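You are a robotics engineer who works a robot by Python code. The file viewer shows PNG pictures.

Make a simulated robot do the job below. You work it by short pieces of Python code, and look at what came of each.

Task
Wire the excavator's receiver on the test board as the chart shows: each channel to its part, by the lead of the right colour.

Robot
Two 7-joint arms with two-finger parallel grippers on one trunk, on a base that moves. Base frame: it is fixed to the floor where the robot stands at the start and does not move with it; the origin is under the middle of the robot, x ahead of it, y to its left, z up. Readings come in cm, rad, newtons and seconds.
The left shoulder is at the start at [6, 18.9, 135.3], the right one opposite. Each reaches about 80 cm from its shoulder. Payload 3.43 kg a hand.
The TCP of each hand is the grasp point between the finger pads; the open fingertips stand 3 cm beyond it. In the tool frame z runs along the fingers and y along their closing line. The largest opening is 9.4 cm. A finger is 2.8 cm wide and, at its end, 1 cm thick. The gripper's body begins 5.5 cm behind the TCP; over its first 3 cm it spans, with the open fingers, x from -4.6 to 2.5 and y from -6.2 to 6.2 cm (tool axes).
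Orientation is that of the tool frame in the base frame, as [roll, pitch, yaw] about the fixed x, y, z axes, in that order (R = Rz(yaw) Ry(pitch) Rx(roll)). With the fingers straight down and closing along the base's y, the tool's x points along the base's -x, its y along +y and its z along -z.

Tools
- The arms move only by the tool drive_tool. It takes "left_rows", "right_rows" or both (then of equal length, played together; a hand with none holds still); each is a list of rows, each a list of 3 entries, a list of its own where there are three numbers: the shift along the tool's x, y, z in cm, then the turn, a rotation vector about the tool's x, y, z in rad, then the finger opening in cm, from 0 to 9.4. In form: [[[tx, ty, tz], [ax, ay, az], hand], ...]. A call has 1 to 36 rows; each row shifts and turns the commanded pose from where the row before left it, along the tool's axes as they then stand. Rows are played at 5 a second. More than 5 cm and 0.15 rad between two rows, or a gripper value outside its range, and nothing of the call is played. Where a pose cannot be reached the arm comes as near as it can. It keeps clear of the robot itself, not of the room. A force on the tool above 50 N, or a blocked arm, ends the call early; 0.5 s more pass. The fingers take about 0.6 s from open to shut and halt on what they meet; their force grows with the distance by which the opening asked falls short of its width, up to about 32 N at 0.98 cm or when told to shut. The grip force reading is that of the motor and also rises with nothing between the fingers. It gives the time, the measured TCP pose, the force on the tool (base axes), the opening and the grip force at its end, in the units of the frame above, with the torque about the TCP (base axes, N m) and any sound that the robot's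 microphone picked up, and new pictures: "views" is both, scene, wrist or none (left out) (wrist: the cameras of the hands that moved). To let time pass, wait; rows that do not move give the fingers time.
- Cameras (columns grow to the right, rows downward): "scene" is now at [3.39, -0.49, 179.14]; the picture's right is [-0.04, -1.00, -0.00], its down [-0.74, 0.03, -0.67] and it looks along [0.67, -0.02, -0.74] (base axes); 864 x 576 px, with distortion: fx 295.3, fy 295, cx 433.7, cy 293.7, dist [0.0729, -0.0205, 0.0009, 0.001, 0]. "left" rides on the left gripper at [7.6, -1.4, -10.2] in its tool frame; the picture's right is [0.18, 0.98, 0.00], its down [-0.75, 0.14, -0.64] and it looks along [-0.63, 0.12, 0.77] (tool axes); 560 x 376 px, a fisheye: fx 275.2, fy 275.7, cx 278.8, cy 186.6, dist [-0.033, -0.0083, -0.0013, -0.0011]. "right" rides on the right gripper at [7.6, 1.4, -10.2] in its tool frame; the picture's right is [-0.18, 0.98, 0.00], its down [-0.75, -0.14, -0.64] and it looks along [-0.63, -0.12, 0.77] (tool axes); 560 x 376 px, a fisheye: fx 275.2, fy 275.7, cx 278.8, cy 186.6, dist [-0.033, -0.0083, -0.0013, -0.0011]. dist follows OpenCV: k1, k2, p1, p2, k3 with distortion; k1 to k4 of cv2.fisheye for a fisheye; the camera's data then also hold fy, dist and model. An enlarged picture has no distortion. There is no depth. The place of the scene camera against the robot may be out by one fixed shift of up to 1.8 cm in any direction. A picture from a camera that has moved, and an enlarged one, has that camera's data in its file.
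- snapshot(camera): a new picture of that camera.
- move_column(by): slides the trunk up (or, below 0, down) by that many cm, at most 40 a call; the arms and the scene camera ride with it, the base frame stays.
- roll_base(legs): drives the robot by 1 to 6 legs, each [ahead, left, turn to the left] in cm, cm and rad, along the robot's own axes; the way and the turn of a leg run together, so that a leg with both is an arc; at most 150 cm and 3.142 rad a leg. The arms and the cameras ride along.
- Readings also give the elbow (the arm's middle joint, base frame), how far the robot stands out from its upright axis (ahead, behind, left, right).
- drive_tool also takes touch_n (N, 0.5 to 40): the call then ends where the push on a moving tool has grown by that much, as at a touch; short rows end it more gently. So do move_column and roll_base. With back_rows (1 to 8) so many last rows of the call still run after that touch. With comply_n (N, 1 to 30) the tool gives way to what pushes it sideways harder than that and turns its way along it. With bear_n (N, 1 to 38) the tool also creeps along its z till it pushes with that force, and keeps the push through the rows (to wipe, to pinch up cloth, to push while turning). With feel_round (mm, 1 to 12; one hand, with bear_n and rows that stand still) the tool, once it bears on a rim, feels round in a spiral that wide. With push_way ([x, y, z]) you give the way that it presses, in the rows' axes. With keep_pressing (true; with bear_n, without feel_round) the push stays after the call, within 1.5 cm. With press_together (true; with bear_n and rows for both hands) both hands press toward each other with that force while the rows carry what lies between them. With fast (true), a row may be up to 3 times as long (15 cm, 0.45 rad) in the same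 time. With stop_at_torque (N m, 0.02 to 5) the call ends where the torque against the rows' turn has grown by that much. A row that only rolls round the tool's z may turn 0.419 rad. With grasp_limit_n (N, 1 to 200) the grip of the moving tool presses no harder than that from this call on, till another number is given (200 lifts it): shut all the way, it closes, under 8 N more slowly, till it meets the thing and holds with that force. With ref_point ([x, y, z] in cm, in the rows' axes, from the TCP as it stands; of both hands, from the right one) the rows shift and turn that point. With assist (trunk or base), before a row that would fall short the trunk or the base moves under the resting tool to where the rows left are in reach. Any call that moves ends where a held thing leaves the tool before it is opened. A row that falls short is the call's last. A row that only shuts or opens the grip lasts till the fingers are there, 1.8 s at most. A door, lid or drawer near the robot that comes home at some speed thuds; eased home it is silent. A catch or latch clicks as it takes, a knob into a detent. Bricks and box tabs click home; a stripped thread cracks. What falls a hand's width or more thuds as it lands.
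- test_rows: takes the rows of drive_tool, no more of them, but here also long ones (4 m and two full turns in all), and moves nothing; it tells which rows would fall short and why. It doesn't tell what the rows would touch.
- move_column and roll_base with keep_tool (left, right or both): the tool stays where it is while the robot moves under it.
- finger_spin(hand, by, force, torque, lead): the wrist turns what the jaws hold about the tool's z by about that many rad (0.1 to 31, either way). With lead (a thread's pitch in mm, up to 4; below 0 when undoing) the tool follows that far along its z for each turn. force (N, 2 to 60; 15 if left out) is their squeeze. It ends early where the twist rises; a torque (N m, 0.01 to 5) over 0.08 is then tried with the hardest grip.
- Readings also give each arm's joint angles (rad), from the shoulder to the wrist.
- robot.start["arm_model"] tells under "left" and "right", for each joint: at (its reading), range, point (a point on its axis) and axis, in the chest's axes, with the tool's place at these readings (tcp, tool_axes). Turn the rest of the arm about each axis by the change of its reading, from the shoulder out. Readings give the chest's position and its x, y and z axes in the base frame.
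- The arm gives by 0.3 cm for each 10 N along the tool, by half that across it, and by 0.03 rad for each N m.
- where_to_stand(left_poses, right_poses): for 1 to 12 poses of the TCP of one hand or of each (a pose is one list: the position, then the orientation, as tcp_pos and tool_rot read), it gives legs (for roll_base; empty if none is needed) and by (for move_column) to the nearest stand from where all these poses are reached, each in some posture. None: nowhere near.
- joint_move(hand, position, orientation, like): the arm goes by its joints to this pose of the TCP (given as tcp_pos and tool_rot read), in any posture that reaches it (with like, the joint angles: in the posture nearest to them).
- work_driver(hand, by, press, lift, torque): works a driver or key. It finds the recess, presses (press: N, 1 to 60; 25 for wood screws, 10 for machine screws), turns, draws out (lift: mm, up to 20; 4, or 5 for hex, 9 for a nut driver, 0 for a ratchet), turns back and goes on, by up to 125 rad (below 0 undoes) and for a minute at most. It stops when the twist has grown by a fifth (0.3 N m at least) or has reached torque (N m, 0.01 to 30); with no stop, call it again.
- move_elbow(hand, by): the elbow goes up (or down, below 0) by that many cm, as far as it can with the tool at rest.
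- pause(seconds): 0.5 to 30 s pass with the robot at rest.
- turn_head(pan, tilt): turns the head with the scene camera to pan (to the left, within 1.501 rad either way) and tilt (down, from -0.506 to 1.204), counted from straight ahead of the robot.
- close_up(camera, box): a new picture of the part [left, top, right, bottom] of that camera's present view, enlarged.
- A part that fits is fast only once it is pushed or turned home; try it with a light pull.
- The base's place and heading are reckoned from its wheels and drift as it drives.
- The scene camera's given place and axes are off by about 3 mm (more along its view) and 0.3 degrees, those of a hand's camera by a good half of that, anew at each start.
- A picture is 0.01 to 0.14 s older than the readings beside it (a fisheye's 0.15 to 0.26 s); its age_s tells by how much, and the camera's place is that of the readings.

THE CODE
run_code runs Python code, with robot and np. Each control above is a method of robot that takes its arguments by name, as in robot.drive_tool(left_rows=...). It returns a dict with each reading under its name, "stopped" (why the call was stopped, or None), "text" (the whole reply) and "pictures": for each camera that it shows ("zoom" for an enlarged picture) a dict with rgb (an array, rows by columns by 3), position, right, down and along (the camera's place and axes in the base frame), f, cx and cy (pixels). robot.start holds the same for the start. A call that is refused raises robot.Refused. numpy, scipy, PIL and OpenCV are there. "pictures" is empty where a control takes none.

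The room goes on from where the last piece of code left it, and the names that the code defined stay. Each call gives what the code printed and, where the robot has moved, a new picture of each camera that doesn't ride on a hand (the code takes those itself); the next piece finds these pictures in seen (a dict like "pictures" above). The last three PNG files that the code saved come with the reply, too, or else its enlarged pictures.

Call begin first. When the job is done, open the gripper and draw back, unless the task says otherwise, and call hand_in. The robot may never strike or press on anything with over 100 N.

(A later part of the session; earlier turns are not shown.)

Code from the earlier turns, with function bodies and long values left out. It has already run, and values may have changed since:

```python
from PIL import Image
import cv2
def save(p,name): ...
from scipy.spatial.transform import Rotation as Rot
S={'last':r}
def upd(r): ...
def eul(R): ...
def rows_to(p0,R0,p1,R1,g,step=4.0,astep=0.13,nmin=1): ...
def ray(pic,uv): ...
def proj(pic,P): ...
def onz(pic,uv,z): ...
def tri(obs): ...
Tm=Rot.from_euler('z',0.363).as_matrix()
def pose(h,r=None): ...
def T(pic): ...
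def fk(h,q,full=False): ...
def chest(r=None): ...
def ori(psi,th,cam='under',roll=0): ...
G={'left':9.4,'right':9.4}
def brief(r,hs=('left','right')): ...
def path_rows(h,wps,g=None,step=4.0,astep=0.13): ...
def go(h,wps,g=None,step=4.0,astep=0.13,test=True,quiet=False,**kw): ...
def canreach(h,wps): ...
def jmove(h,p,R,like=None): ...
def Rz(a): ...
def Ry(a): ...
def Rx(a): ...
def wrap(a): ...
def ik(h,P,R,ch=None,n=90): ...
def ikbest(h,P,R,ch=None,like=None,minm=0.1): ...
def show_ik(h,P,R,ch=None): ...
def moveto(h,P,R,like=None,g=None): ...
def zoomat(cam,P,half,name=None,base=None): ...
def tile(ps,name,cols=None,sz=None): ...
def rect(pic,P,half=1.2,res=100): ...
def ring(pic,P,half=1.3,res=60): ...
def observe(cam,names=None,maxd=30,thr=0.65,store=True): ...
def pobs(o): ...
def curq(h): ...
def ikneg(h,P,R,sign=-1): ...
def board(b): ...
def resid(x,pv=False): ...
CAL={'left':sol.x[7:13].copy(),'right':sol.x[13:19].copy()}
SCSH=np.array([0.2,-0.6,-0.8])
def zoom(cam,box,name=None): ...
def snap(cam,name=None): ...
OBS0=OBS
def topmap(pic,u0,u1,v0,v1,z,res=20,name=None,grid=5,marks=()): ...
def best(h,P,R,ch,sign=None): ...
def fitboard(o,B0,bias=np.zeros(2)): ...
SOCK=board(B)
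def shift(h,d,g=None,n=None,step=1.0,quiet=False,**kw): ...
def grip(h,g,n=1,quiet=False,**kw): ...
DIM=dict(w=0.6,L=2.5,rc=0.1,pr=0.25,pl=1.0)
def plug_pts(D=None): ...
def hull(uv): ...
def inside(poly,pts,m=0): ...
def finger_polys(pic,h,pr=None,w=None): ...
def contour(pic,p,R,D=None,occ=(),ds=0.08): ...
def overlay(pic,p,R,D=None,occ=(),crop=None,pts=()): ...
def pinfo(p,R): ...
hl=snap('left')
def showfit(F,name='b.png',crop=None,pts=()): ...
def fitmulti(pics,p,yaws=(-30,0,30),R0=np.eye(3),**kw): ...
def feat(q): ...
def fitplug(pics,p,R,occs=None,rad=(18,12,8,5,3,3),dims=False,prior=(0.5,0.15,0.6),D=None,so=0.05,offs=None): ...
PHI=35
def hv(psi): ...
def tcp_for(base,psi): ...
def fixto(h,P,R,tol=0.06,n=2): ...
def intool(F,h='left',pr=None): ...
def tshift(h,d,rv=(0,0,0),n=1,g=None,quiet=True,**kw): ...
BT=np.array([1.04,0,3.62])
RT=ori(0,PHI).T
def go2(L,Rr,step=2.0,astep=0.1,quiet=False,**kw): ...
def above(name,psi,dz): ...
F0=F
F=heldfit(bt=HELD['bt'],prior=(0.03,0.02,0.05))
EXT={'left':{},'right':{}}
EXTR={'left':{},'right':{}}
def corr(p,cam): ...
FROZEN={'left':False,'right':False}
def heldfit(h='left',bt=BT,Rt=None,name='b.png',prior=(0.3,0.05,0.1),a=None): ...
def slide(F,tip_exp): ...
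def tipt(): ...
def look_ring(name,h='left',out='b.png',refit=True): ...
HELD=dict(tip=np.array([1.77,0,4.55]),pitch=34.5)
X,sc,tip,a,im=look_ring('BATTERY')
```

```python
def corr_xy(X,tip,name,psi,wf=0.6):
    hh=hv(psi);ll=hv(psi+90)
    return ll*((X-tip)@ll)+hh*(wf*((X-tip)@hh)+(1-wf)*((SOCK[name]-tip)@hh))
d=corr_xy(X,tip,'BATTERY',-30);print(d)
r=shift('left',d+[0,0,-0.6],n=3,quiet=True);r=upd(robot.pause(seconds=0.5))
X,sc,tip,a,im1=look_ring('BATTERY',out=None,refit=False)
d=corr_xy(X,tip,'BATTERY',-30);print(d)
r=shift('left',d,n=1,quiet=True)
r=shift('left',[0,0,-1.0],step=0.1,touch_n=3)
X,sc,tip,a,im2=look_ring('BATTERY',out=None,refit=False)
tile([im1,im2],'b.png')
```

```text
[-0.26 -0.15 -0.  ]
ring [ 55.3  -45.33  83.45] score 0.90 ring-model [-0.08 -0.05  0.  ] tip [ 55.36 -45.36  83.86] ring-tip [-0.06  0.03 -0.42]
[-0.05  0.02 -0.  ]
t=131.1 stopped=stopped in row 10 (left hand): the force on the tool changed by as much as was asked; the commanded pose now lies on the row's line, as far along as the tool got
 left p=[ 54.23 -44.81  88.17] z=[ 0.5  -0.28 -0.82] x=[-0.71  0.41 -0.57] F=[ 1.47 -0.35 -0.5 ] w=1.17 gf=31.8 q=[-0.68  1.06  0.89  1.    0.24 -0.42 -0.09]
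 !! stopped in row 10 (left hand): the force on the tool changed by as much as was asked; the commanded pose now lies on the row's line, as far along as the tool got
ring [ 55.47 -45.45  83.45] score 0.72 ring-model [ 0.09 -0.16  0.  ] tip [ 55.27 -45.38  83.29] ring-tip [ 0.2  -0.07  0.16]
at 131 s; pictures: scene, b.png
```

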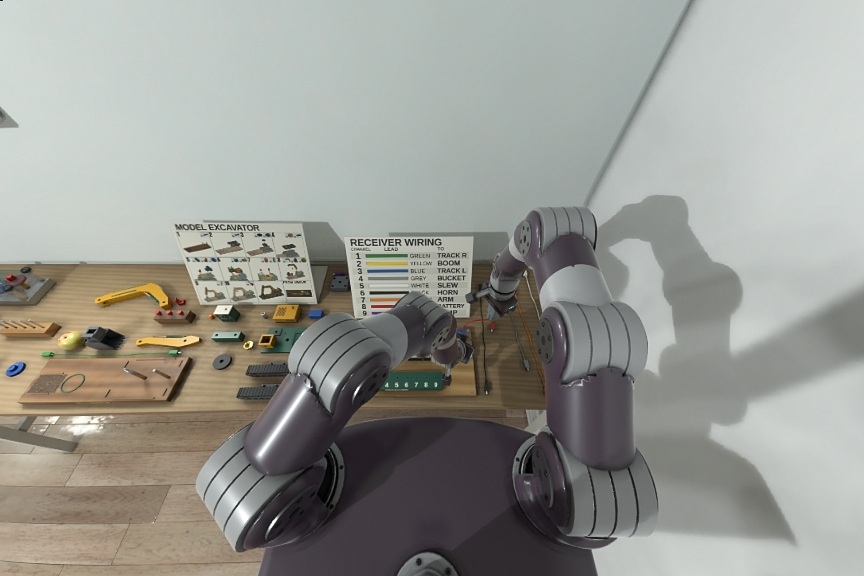

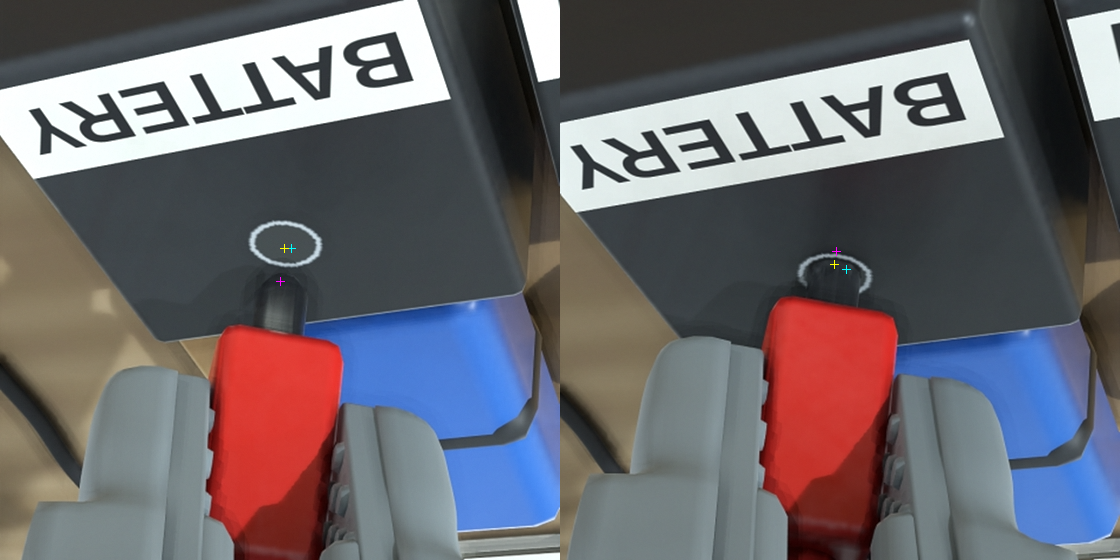

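```python
def tipnow(h='left'):
    p,R=pose(h);return p+R@HELD['tip']
for i in range(6):
    p,R=pose('left')
    rows=[[(R.T@[0,0,-0.2]).tolist(),[0,0,0],0]]+[[[0,0,0],[0,0,0],0]]*3
    r=upd(robot.drive_tool(left_rows=rows,touch_n=15))
    Fz=Tm.T@np.array(r['left_force'])
    print(tipnow(),Fz,r['stopped'],[l for l in r['text'].split('\n') if 'sound' in l or 'click' in l or 'mean' in l])
    if Fz[2]>12 or r['stopped']: break
X,sc,tip,a,im2=look_ring('BATTERY',refit=False)
```

```text
[ 55.3  -45.33  83.08] [ 3.29 -0.07  3.4 ] None ['left_mean force: [2.2, 0.83, 3.27]', 'right_mean force: [-0.18, 0.05, -0.1]']
[ 55.29 -45.26  82.81] [0.54 0.86 5.4 ] None ['left_mean force: [0.3, 0.19, 5.8]', 'right_mean force: [0.1, 0.08, 0.1]']
[ 55.21 -45.2   82.94] [1.84 0.91 7.2 ] None ['left_mean force: [1.26, 1.29, 7.59]', 'right_mean force: [0.08, 0.44, -0.04]']
[ 55.11 -45.32  82.7 ] [2.39 1.23 5.7 ] None ['left_mean force: [0.91, 1.1, 7.79]', 'right_mean force: [0.24, 0.17, -0.08]']
[ 55.3  -45.26  82.46] [1.73 0.62 6.9 ] None ['left_mean force: [0.88, 1.52, 6.97]', 'right_mean force: [0.44, -0.37, -0.35]']
[ 55.32 -45.25  82.43] [0.58 0.96 8.2 ] None ['left_mean force: [1.27, 1.5, 9.08]', 'right_mean force: [0.21, -0.26, -0.16]']
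ring [ 55.44 -45.4   83.45] score 0.19 ring-model [ 0.06 -0.12  0.  ] tip [ 55.31 -45.27  82.42] ring-tip [ 0.13 -0.13  1.02]
at 137 s; pictures: scene, b.png
```

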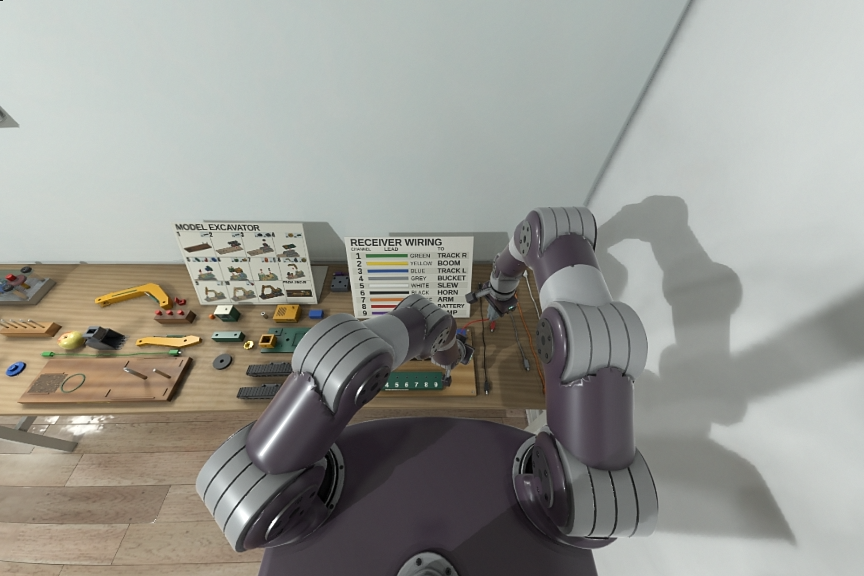

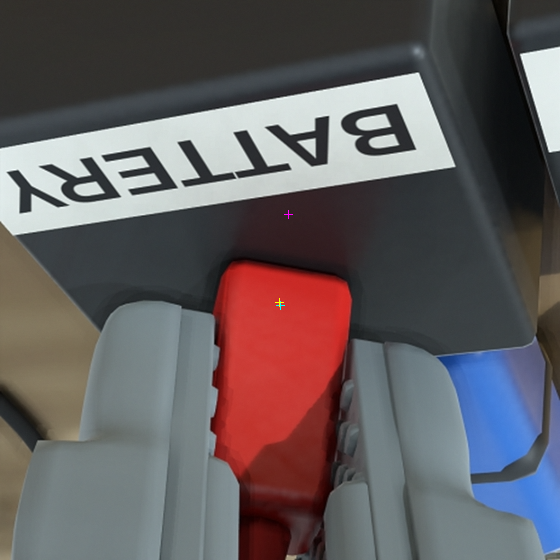

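```python
def sounds(r):
    known=('t:','left_','right_','trunk travel','robot x','stands out','chest ','head pan','left joints allow','right joints allow')
    return [l for l in r['text'].split('\n') if l.strip() and not l.startswith(known)]
def pushstep(dz,h='left',lat=(0,0)):
    p,R=pose(h)
    rows=[[(R.T@[lat[0],lat[1],-dz]).tolist(),[0,0,0],0]]+[[[0,0,0],[0,0,0],0]]*3
    r=upd(robot.drive_tool(**{h+'_rows':rows},touch_n=15))
    Fz=Tm.T@np.array(r.get(h+'_mean force',r[h+'_force']))
    print('  tip',tipnow(h),'F',Fz,'w',r[h+'_gripper_width'],sounds(r))
    return Fz,r
for i in range(4):
    Fz,r=pushstep(0.15)
    if Fz[2]>16 or r['stopped']: break
X,sc,tip,a,im2=look_ring('BATTERY',refit=False)
```

```text
tip [ 55.31 -45.24  82.43] F [ 0.74  1.76 12.77] w 1.17 []
  tip [ 55.3  -45.25  82.42] F [ 0.34  2.38 17.71] w 1.17 []
ring [ 55.33 -45.42  83.45] score 0.18 ring-model [-0.04 -0.14  0.  ] tip [ 55.24 -45.28  82.4 ] ring-tip [ 0.09 -0.15  1.05]
at 139 s; pictures: scene, b.png
```

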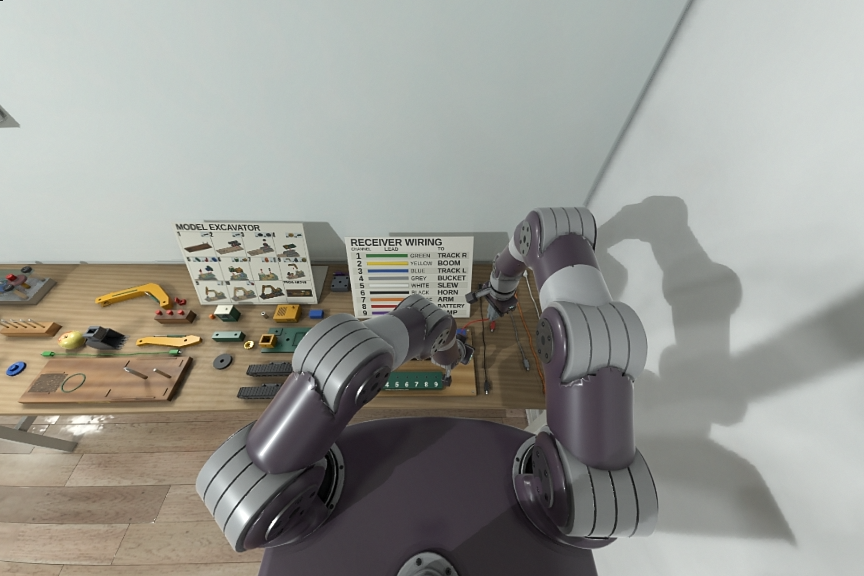

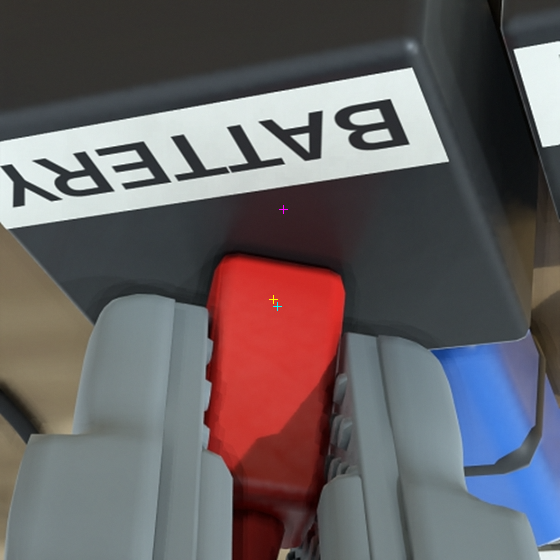

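```python
r=shift('left',[0,0,0.5],n=2)
r=grip('left',2.0,quiet=True)
r=shift('left',-3*hv(-30)+[0,0,0.5],step=0.7)
a=zoomat('left',SOCK['BATTERY']+[0,0,1.2],47)
F=fitplug([a],SOCK['BATTERY'],Rz(np.radians(-30)),occs=[finger_polys(a,'left')],prior=(0.05,0.02,0.2));print(pinfo(F['p'],F['R']),F['q'])
r=go('left',[([46,-36,97],None)],step=2,quiet=True)
r=go('left',[([42,-22,100],None)],step=3)
b=zoom('scene',[420,270,560,400])
tile([a,b],'b.png',sz=560)
```

```text
t=139.7 stopped=None
 left p=[ 54.34 -44.73  87.23] z=[ 0.5  -0.28 -0.82] x=[-0.71  0.41 -0.57] F=[1.84 0.05 1.3 ] w=1.17 gf=32.3 q=[-0.68  1.09  0.89  0.98  0.24 -0.42 -0.09]
t=141.7 stopped=None
 left p=[ 51.53 -43.35  87.58] z=[ 0.5  -0.28 -0.82] x=[-0.71  0.41 -0.57] F=[ 0.7   0.16 -0.3 ] w=1.99 gf=0.0 q=[-0.7   1.01  0.97  1.06  0.22 -0.51 -0.05]
base [ 55.24 -45.31  83.35] up [-0.02  0.    1.  ] tilt 0.9 yaw -37.3 [0.56]
t=145.1 stopped=None
 left p=[ 42.03 -22.04 100.12] z=[ 0.49 -0.28 -0.82] x=[-0.71  0.41 -0.57] F=[-0.56  0.21  0.9 ] w=1.99 gf=0.1 q=[ 0.01  0.27  1.31  1.86 -0.38 -0.87 -0.2 ]
at 145 s; pictures: scene, b.png
```

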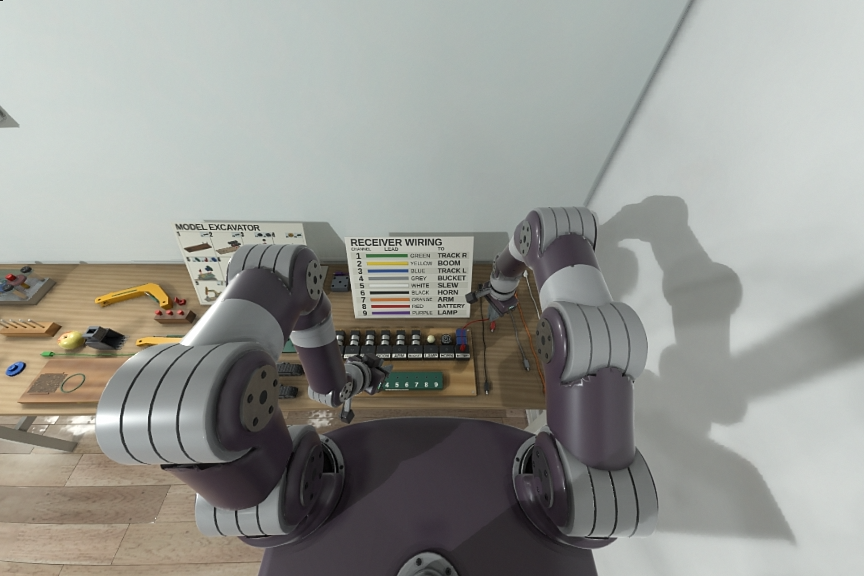

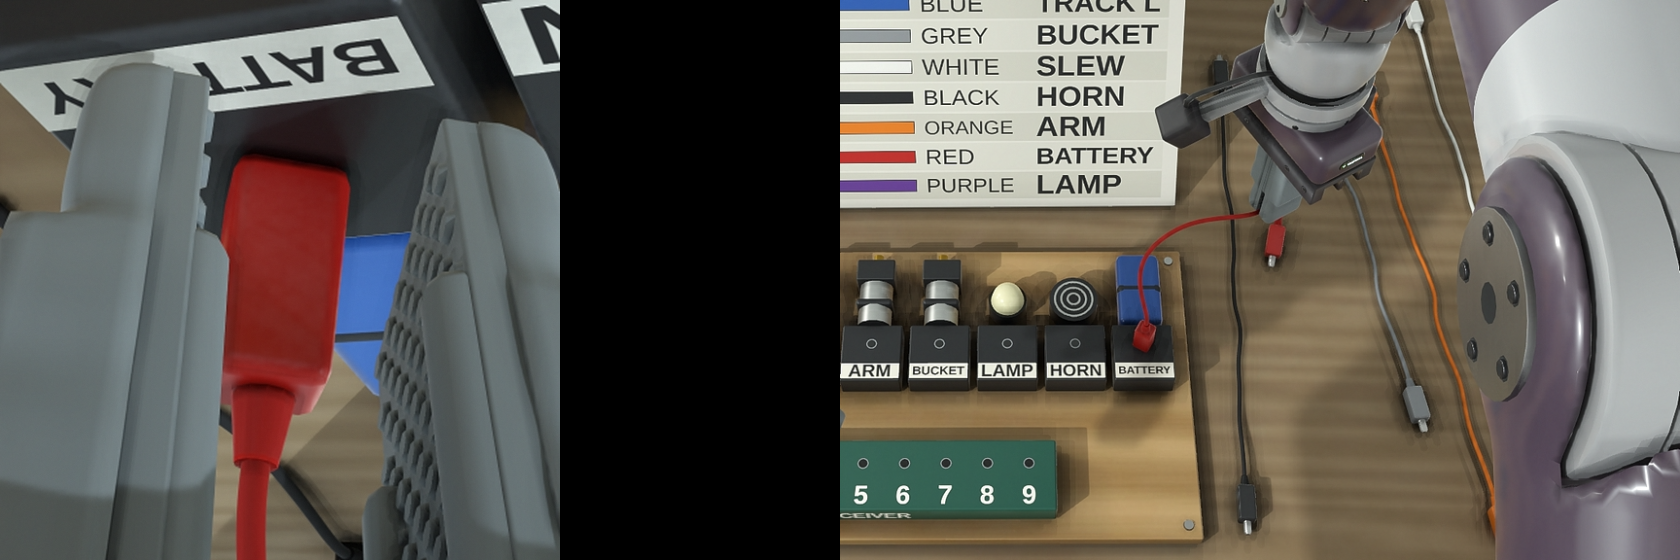

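```python
r=go('right',[([57,-52.5,102],ori(-85,0)),([55,-51.5,103.8],ori(-90,0))],step=0.7,astep=0.06,touch_n=2.5)
Pb=np.array([55,-55,82.])
r=go('left',[([44,-42,96],ori(-10,35)),(tcp_for(Pb,-10)-6*hv(-10)+[0,0,1.5],ori(-10,35))],g=5,step=3)
r=upd(robot.pause(seconds=2))
a=zoomat('left',Pb+[0,0,1],60);b=zoomat('right',Pb+[0,0,1],47)
tile([a,b],'b.png')
```

```text
t=148.8 stopped=None
 right p=[ 55.14 -51.48 103.75] z=[-0. -0. -1.] x=[-0.  1. -0.] F=[ 0.31  0.53 -0.3 ] w=0.17 gf=31.8 q=[-0.07  0.68  0.43  1.66 -0.01  0.37  1.64]
t=152.1 stopped=None
 left p=[ 47.92 -53.71  86.88] z=[ 0.56 -0.1  -0.82] x=[-0.81  0.14 -0.57] F=[-0.48 -0.14  0.1 ] w=4.98 gf=0.0 q=[-1.06  1.31  0.52  1.04  1.28 -0.48 -0.47]
at 154 s; pictures: scene, b.png
```

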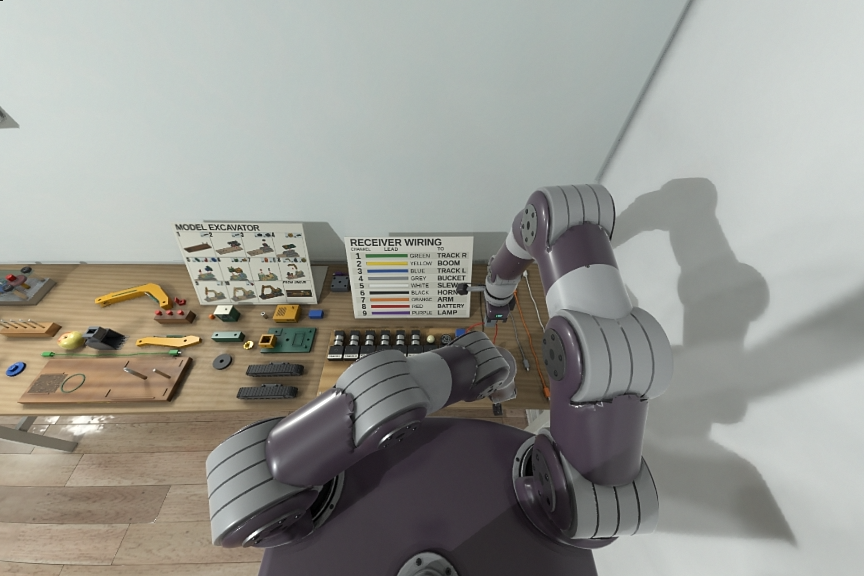

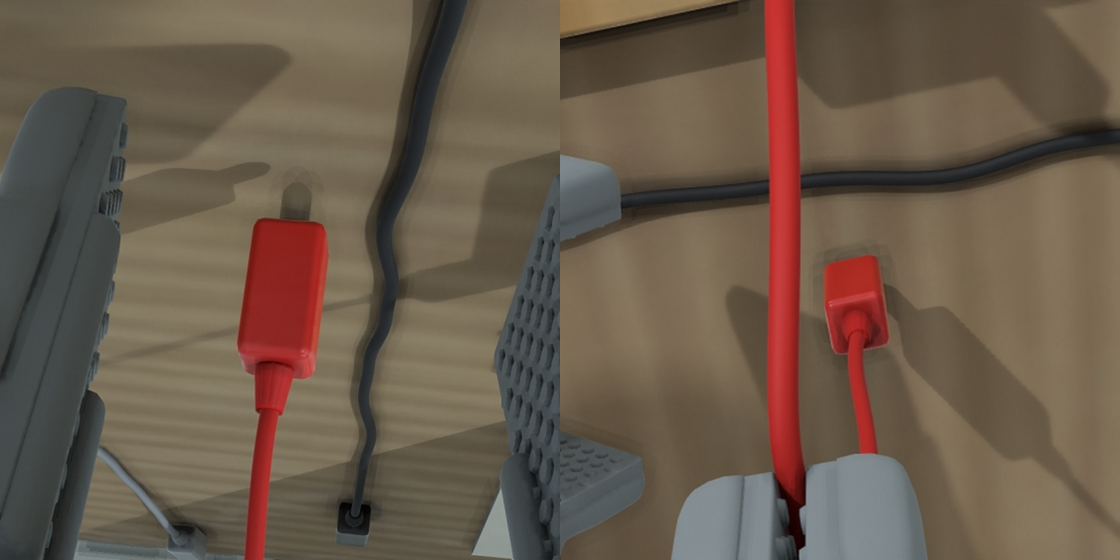

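```python
def hangfit(a,b,ua,ub,name='b.png',crop=320):
    Pt,e=tri([(a,ua),(b,ub)])
    occs=[finger_polys(q,'left')+finger_polys(q,'right') for q in (a,b)]
    F=fitmulti([a,b],Pt-[0,0,2.5],occs=occs,prior=(0.3,0.02,0.6))
    print('tri',Pt,e,'|',pinfo(F['p'],F['R']),F['q'],F['offs'][1])
    F['yaw']=(np.degrees(np.arctan2(F['R'][1,0],F['R'][0,0]))+45)%90-45
    if name: showfit(F,name,crop)
    return F
F=hangfit(a,b,(276,362),(857-560,322))
print(S['last']['left_elbow'],S['last']['right_elbow'])
```

```text
tri [ 55.37 -55.03  84.1 ] [0.024, 0.024] | base [ 55.31 -55.03  81.69] up [-0.01 -0.01  1.  ] tilt 0.6 yaw 4.9 [0.85, 0.92] [ 0.06  0.04 -0.01]
[43.76, -28.3, 128.96] [57.76, -34.43, 148.4]
at 154 s; pictures: b.png
```

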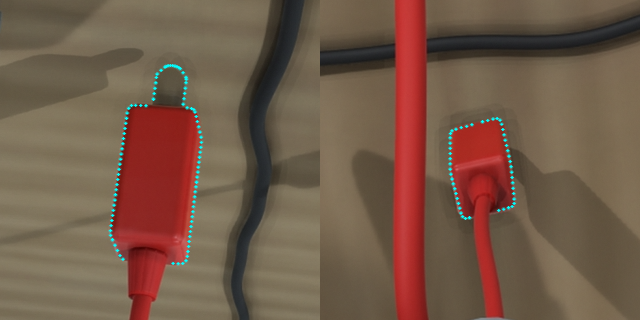

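```python
def take(F,psi,op=3.4,back=3.0,h='left'):
    global HELD
    base=F['p']+F['offs'][1]*0.5 if len(F['offs'])>1 else F['p']
    Pg=tcp_for(base,psi);Rg=ori(psi,PHI)
    go(h,[(Pg-back*hv(psi),Rg)],g=op,step=1.5,astep=0.1,quiet=True)
    go(h,[(Pg,Rg)],step=0.8,quiet=True,test=False);upd(robot.pause(seconds=0.6))
    a=zoomat(h,base+[0,0,1],52);p,R=a['pose']
    F1=fitplug([a],base,F['R'],occs=[finger_polys(a,h,(p,R))],prior=(0.1,0.01,0.1))
    bt=R.T@(F1['p']-p);be=R.T@(base-p);c=R.T@(a['position']-p);d=(bt-c)/np.linalg.norm(bt-c)
    bs=c+d*((be-c)@d);print('pre-grasp mono',bt,'stereo',be,F1['q'])
    b2=0.5*(bt+bs) if F1['q'][0]>0.55 else be
    if np.linalg.norm(b2-BT)>1.0: showfit(F1);raise RuntimeError('plug not where expected')
    tshift(h,b2-BT,n=2,g=2.2)
    r=grip(h,0,n=2,quiet=True);r=upd(robot.pause(seconds=0.5));print('width',r[h+'_gripper_width'],'gf',r[h+'_gripper_force'])
    up=R.T@F['R'][:,2];pit=np.degrees(np.arctan2(-up[0],-up[2]));Rt=ori(0,pit).T
    F2=heldfit(h,BT,Rt,None,(0.05,0.02,0.05))
    HELD=dict(tip=slide(F2,BT-Rt[:,2]*DIM['pl']),pitch=pit);print(HELD)
    tile([overlay(a,F1['p'],F1['R'],None,F1['occs'][0]),overlay(F2['pics'][0],F2['p'],F2['R'],None,F2['occs'][0])],'b.png',sz=400)
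take(F,0)
```

```text
pre-grasp mono [ 1.25 -0.09  3.67] stereo [ 1.2  -0.06  3.72] [0.65]
width 1.2 gf 32.3
in tool base [1.06 0.02 3.62] tip [1.62 0.01 4.45] pitch 34.0 side 0.1 [0.47]
{'tip': array([1.62, 0.01, 4.45]), 'pitch': np.float64(34.56551293308575)}
at 160 s; pictures: scene, b.png
```

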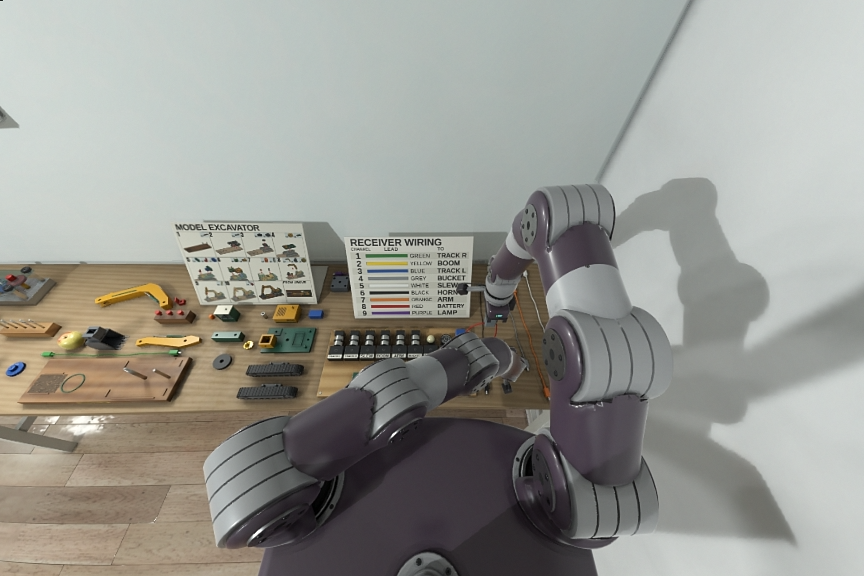

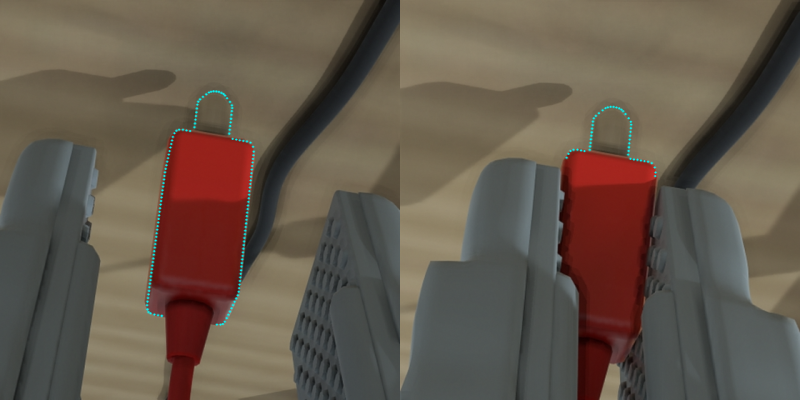

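```python
r=grip('right',2.5,n=2,quiet=True)
r=go('right',[([55,-52,108],None),([55,-60,112],ori(-30,0))],step=2,quiet=True)
s1=zoom('scene',[380,270,560,410])
P,Rr=above('r8',0,3.5)
r=go('left',[([48,-53,91.5],None),([44.5,-45,92],None),(P,Rr),above('r8',0,0.9)],step=1.5)
r=upd(robot.pause(seconds=0.6))
X,sc,tip,a,im=look_ring('r8',out=None)
s2=zoom('scene',[380,270,560,410])
tile([s1,s2,im],'b.png',sz=400)
```

```text
t=168.7 stopped=None
 left p=[ 44.72 -33.55  88.75] z=[ 0.57 -0.   -0.82] x=[-0.82  0.   -0.57] F=[-0.79 -0.66 -0.1 ] w=1.20 gf=31.7 q=[-0.8   0.86  1.1   1.36  0.64 -0.74  0.19]
in tool base [1.05 0.01 3.63] tip [1.58 0.02 4.47] pitch 32.3 side -0.1 [0.93]
ring [ 45.75 -33.51  83.45] score 0.89 ring-model [-0.16  0.02  0.  ] tip [ 45.95 -33.5   84.22] ring-tip [-0.21 -0.02 -0.77]
at 169 s; pictures: scene, b.png
```

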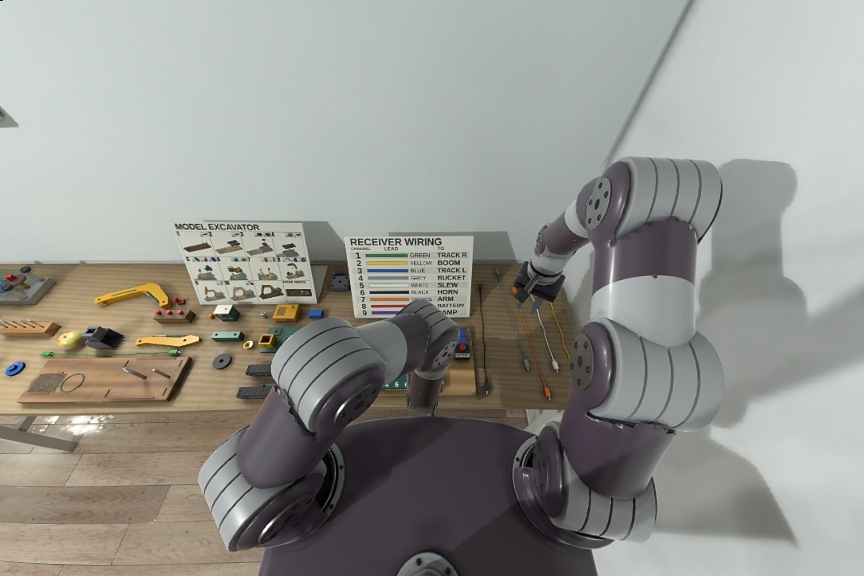

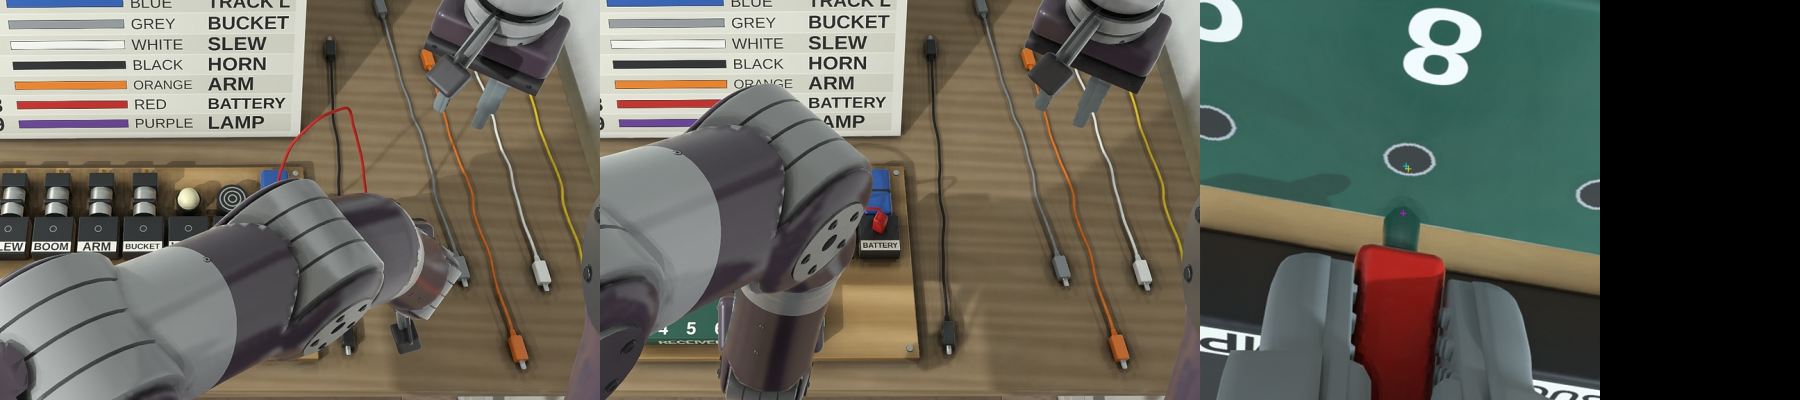

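```python
def insert(name,psi,X=None,tip=None,h='left'):
    ims=[]
    if X is None: X,sc,tip,a,im=look_ring(name,h,out=None)
    d=corr_xy(X,tip,name,psi)
    if np.linalg.norm(d)>0.8: raise RuntimeError('large offset')
    shift(h,d+[0,0,SOCK[name][2]+0.5-tip[2]],n=3,quiet=True);upd(robot.pause(seconds=0.6))
    X,sc,tip,a,im=look_ring(name,h,out=None,refit=False);ims.append(im)
    d=corr_xy(X,tip,name,psi) if sc>0.55 else np.r_[(SOCK[name]-tip)[:2],0]
    if np.linalg.norm(d)>0.5: tile(ims,'b.png');raise RuntimeError('large offset')
    shift(h,d,n=2,quiet=True)
    dz=tip[2]-SOCK[name][2]+0.05
    shift(h,[0,0,-dz],step=0.15,quiet=True)
    ok=False;lat=np.zeros(2)
    for i in range(14):
        Fz,r=pushstep(0.2,h,lat)
        dep=SOCK[name][2]-tipnow(h)[2]
        lat=np.clip(Fz[:2]*0.012,-0.05,0.05)
        if r['stopped'] or Fz[2]>16.5 or (Fz[2]>11.5 and dep<0.35): break
    ok=dep>0.75
    X,sc,tip,a,im=look_ring(name,h,out=None,refit=False);ims.append(im)
    dep=SOCK[name][2]-tip[2];print('depth %.2f'%dep,'HOME' if ok else 'NOT HOME')
    shift(h,[0,0,0.028*Fz[2]],n=2,quiet=True)
    tile(ims,'b.png',sz=400)
    return ok,ims
def release(name,psi,h='left',op=2.0,back=3.5):
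    r=upd(robot.pause(seconds=0.6));Fz=Tm.T@np.array(r.get(h+'_mean force',r[h+'_force']))
    if np.linalg.norm(Fz)>1.0: shift(h,np.clip(Fz*[0.02,0.02,0.025],-0.15,0.15),quiet=True)
    grip(h,op,quiet=True)
    shift(h,-back*hv(psi)+[0,0,0.6],step=0.7,quiet=True);upd(robot.pause(seconds=0.5))
    a=zoomat(h,SOCK[name]+[0,0,1.2],47)
    return a
ok,ims=insert('r8',0,X,tip)
if ok:
    a=release('r8',0)
    r=go('left',[([38,-33.5,94],None),([40,-15,100],ori(-30,35))],step=2.5)
    s2=zoom('scene',[360,280,520,410])
    tile(ims+[a],'b.png',sz=400);save(s2,'c.png')
```

```text
ring [ 45.86 -33.48  83.45] score 0.91 ring-model [-0.05  0.05  0.  ] tip [ 45.84 -33.54  84.05] ring-tip [ 0.02  0.05 -0.61]
  tip [ 45.85 -33.4   83.25] F [-2.74 -1.04  2.67] w 1.2 []
  tip [ 45.72 -33.54  83.16] F [-0.61 -0.14  4.87] w 1.2 []
  tip [ 45.96 -33.52  82.99] F [0.04 0.13 6.43] w 1.2 []
  tip [ 45.9  -33.51  82.77] F [-1.82  0.14  7.93] w 1.2 []
  tip [ 45.89 -33.53  82.7 ] F [-0.77  0.67  6.58] w 1.2 ['heard: snap']
  tip [ 45.83 -33.46  82.59] F [-0.49  1.51 12.72] w 1.2 []
  tip [ 45.83 -33.45  82.59] F [-0.77  2.17 17.5 ] w 1.2 []
ring [ 45.8  -33.49  83.45] score 0.20 ring-model [-0.1   0.04  0.  ] tip [ 45.86 -33.48  82.51] ring-tip [-0.05 -0.01  0.94]
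depth 0.94 HOME
NOT MOVED: left hand would fall short: row 2, 3 (row 2: the arm would meet the robot's body; short by 1.1 cm and 0.0 rad; another posture of the arm reaches the last pose; with assist the robot looks for a place from which the rows are in reach)
Traceback (most recent call last):
  File "code50", line 36, in <module>
    r=go('left',[([38,-33.5,94],None),([40,-15,100],ori(-30,35))],step=2.5)
  File "code11", line 33, in go
    print('NOT MOVED:',t); raise RuntimeError('reach')
                           ^^^^^^^^^^^^^^^^^^^^^^^^^^^
RuntimeError: reach
at 185 s; pictures: scene, b.png
```

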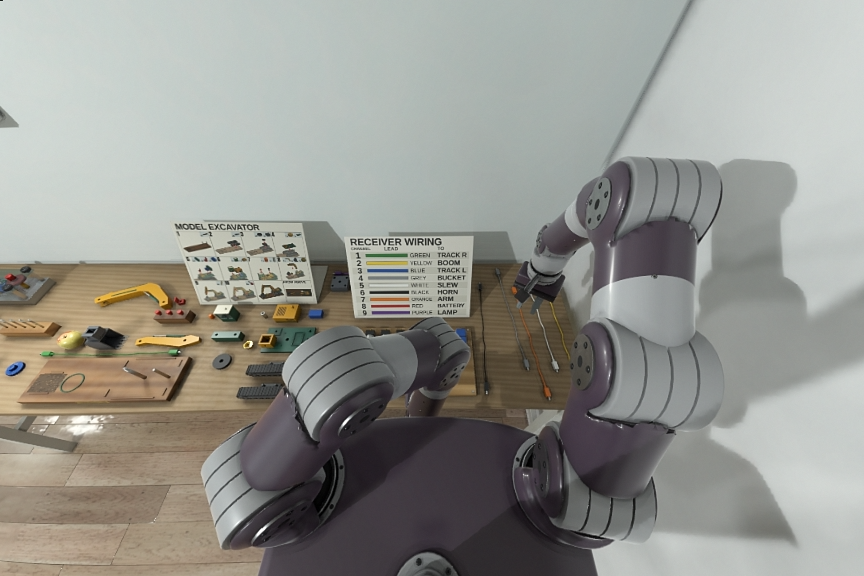

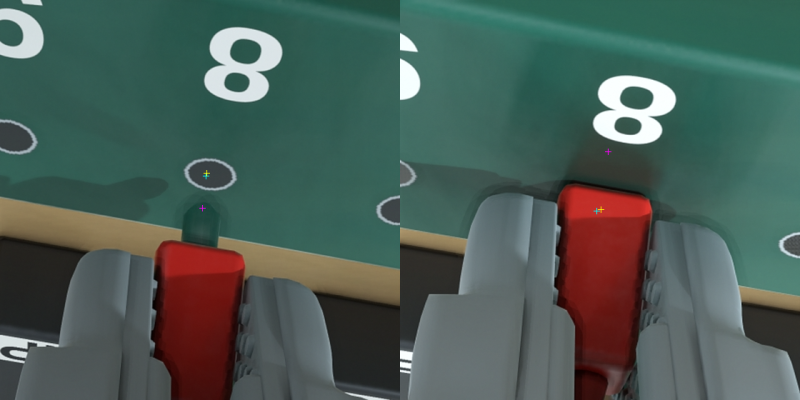

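```python
r=go('left',[([41,-30,94],ori(-15,35)),([42,-12,100],ori(-30,35))],step=2.5)
s2=zoom('scene',[350,280,520,410],'c.png')
save(a,'b.png')
r=go('left',[([42,-15,100],ori(-50,35))],g=6,quiet=True)
snap('left','a.png');
```

```text
t=188.0 stopped=None
 left p=[ 42.08 -11.98  99.59] z=[ 0.5  -0.29 -0.82] x=[-0.71  0.4  -0.58] F=[-0.14 -0.37 -0.4 ] w=1.96 gf=0.1 q=[ 0.58  0.41  1.13  1.87 -0.84 -0.77 -0.34]
at 189 s; pictures: scene, c.png, b.png, a.png
```

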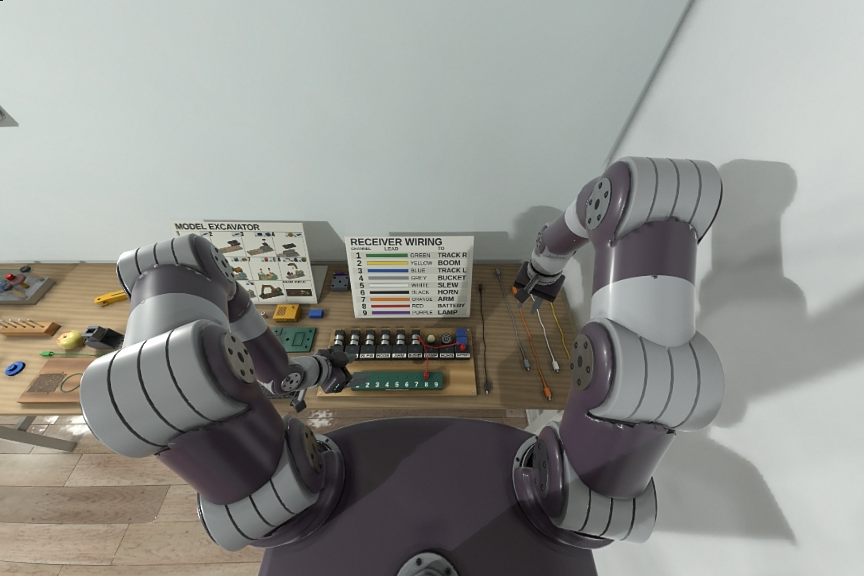

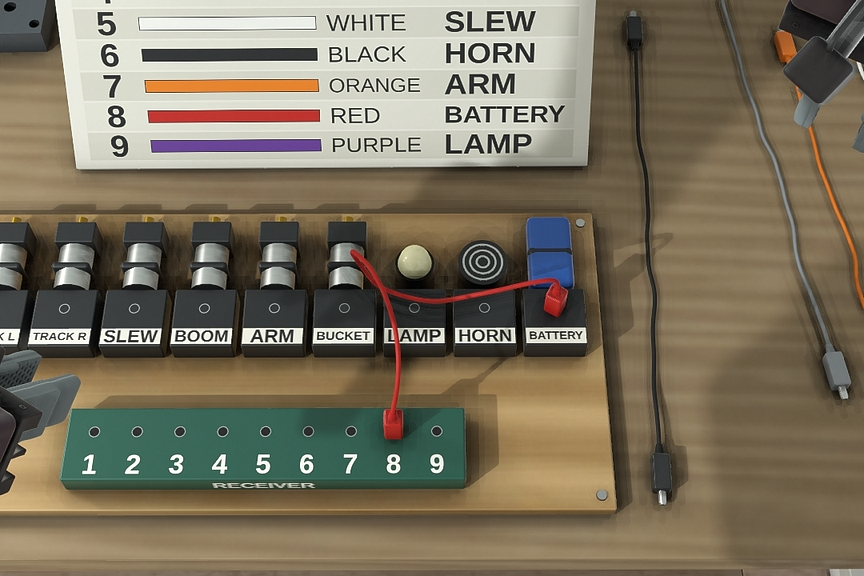

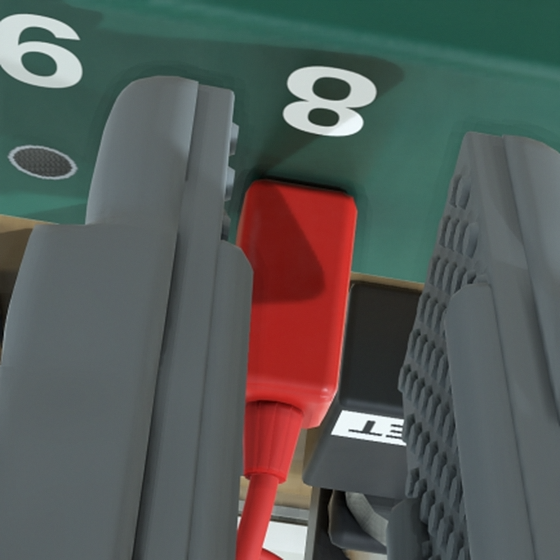

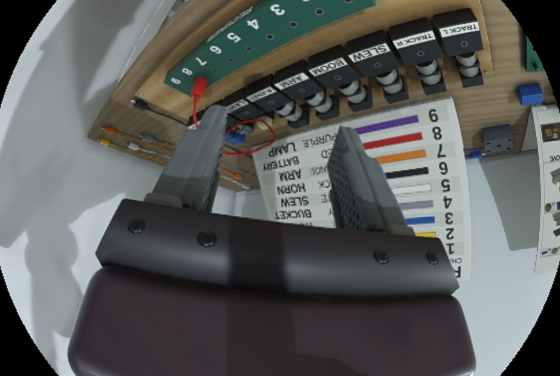

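```python
r=go('left',[([46,-12,96],ori(-70,40))],g=9.4,quiet=True)
r=upd(robot.pause(seconds=2))
a=zoomat('left',[52,-36,88],80,'a.png')
s2=zoom('scene',[380,300,490,400],'c.png')
```

```text
at 192 s; pictures: scene, a.png, c.png
```

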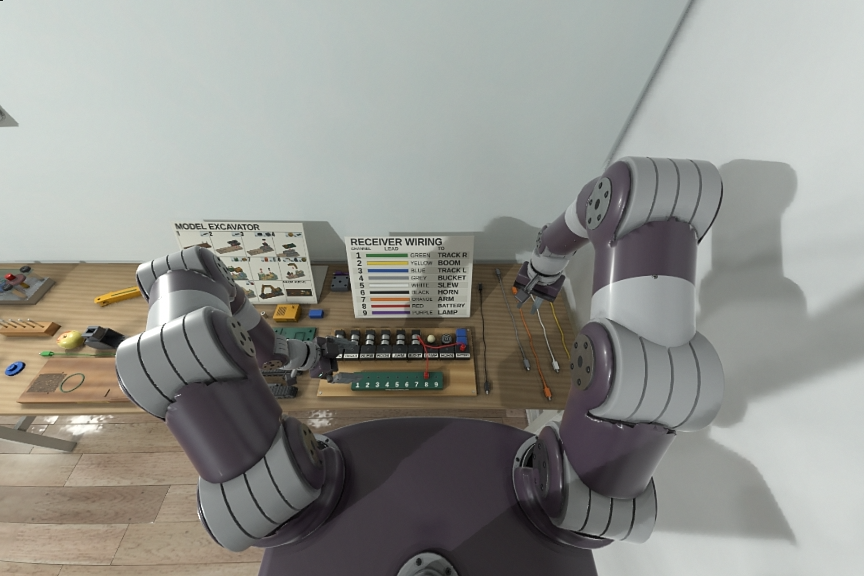

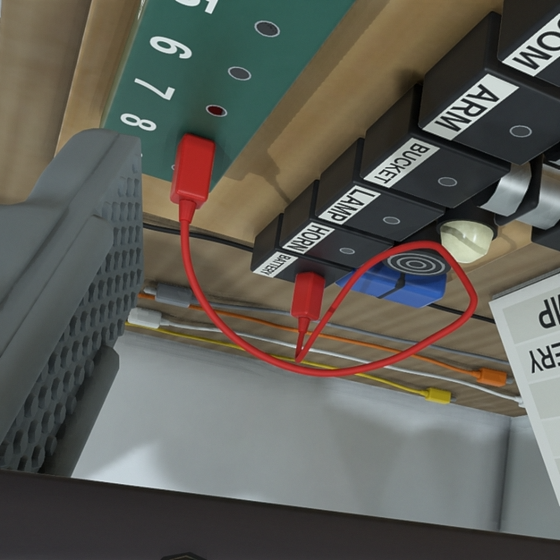

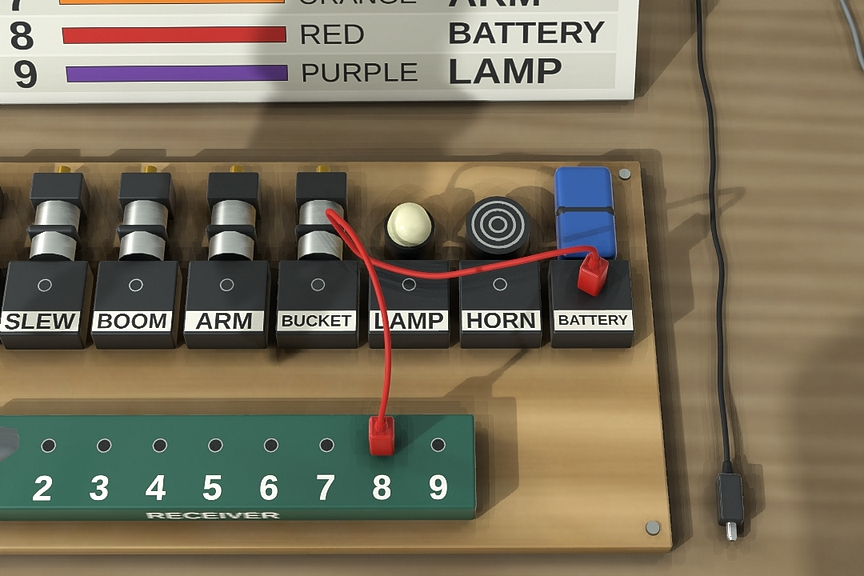

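```python
def dens(pts,n=12):
    pts=np.array(pts,float);return np.vstack([np.linspace(pts[i],pts[i+1],n,endpoint=False) for i in range(len(pts)-1)]+[pts[-1:]])
def tricurve(pa,ca,pb,cb):
    A=dens(ca,6);Bc=dens(cb,12);da=ray(pa,A);db=ray(pb,Bc);w=pb['position']-pa['position']
    n=np.cross(da[:,None],db[None]);C=np.abs(n@w)/np.linalg.norm(n,axis=2)
    Dm=np.full(C.shape,1e9);Dm[0,:3]=C[0,:3];bk=np.zeros(C.shape,int)
    for i in range(1,len(A)):
        for j in range(len(Bc)):
            lo=max(0,j-10);k=lo+np.argmin(Dm[i-1,lo:j+1]);Dm[i,j]=Dm[i-1,k]+C[i,j];bk[i,j]=k
    j=len(Bc)-1;js=[j]
    for i in range(len(A)-1,0,-1): j=bk[i,j];js.append(j)
    js=js[::-1]
    return [tri([(pa,A[i]),(pb,Bc[js[i]])]) for i in range(0,len(A),6)]
cs=[(382,420),(388,370),(386,320),(375,270),(355,235),(333,211),(331,219),(348,243),(380,266),(430,275),(480,268),(540,255),(585,248),(594,258)]
cl=[(186,222),(192,280),(215,328),(262,360),(330,373),(400,358),(450,330),(473,300),(462,268),(435,245),(400,250),(360,272),(330,310),(305,350),(298,360),(303,338)]
for P,e in tricurve(s2,cs,a,cl): print(P,e[0])
```

```text
[ 45.94 -33.52  86.71] 0.091
[ 47.33 -33.88  89.72] 0.033
[ 49.45 -33.78  91.21] 0.015
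[ 52.19 -33.17  91.46] 0.028
[ 54.52 -32.05  90.76] 0.012
[ 57.28 -30.68  88.22] 0.001
[ 57.32 -30.52  87.22] 0.02
[ 56.57 -31.45  85.66] 0.019
[ 55.34 -33.27  85.26] 0.011
[ 54.39 -36.08  86.14] 0.003
[ 53.16 -38.74  89.63] 0.011
[ 54.28 -42.05  88.82] 0.007
[ 55.17 -44.61  87.87] 0.003
[ 55.2  -45.14  87.02] 0.2
at 192 s; pictures: none, as the robot has not moved
```

```python
r=go('left',[([44,-8,100],ori(-60,38))],quiet=True)
r=go('right',[([54,-40,104],ori(10,0)),([54.2,-32.2,98],ori(26,0))],g=3.2,step=3,quiet=True)
r=go('right',[([54.2,-32.2,92.6],None)],step=1)
b=zoomat('right',[54,-32,90.5],80)
r=grip('right',0,n=2)
c=zoomat('right',[54,-32,90.5],80)
tile([b,c],'b.png',sz=400)
```

```text
t=198.4 stopped=None
 right p=[ 54.22 -32.38  92.69] z=[-0.  0. -1.] x=[-0.9  -0.44  0.  ] F=[0.2  0.24 0.4 ] w=3.17 gf=0.2 q=[-0.52  1.09  0.4   1.26  0.01  0.39  0.05]
t=199.1 stopped=None
 right p=[ 54.22 -32.39  92.7 ] z=[-0.01 -0.   -1.  ] x=[-0.9  -0.44  0.  ] F=[-0.22 -0.02  0.4 ] w=0.19 gf=32.0 q=[-0.52  1.09  0.4   1.26  0.01  0.39  0.05]
at 199 s; pictures: scene, b.png
```

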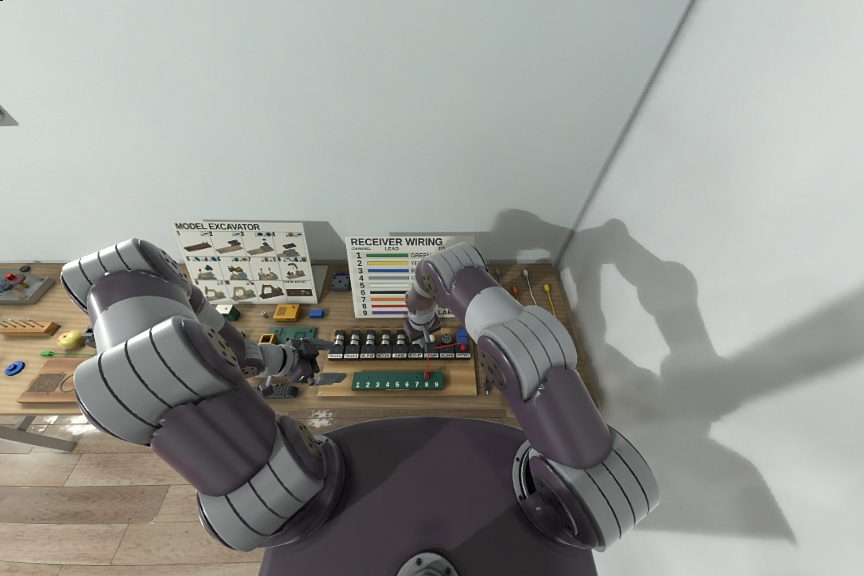

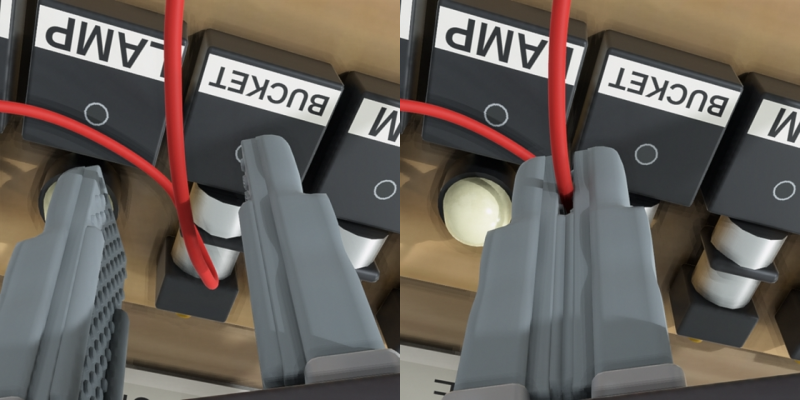

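```python
c0=SOCK['r8'][:2]
def arc(c0,ang,rad,z): return np.r_[c0+rad*hv(ang)[:2],z]
wps=[(arc(c0,-10,7,95),ori(0,0)),(arc(c0,-55,7,95),ori(-45,0)),(arc(c0,-105,7,94),ori(-85,0)),(arc(c0,-150,7.8,90.5),ori(-110,0))]
r=go('right',wps,step=1.2,astep=0.12,touch_n=2.5)
s1=zoom('scene',[370,300,500,420])
r=grip('right',2.5,n=2,quiet=True)
r=go('right',[(pose('right')[0]+[0,0,9],None),([48,-52,106],ori(-40,0))],step=2.5,quiet=True)
r=upd(robot.pause(seconds=1))
s2=zoom('scene',[370,300,500,420]);a=zoomat('left',[46,-38,86],80)
tile([s1,s2,a],'b.png',sz=500)
```

```text
t=208.2 stopped=None
 right p=[ 39.25 -37.48  90.38] z=[ 0. -0. -1.] x=[ 0.34  0.94 -0.  ] F=[ 0.58 -0.44  1.3 ] w=0.19 gf=32.1 q=[-0.62  0.67  1.08  1.39  0.45 -0.01  2.09]
at 214 s; pictures: scene
```

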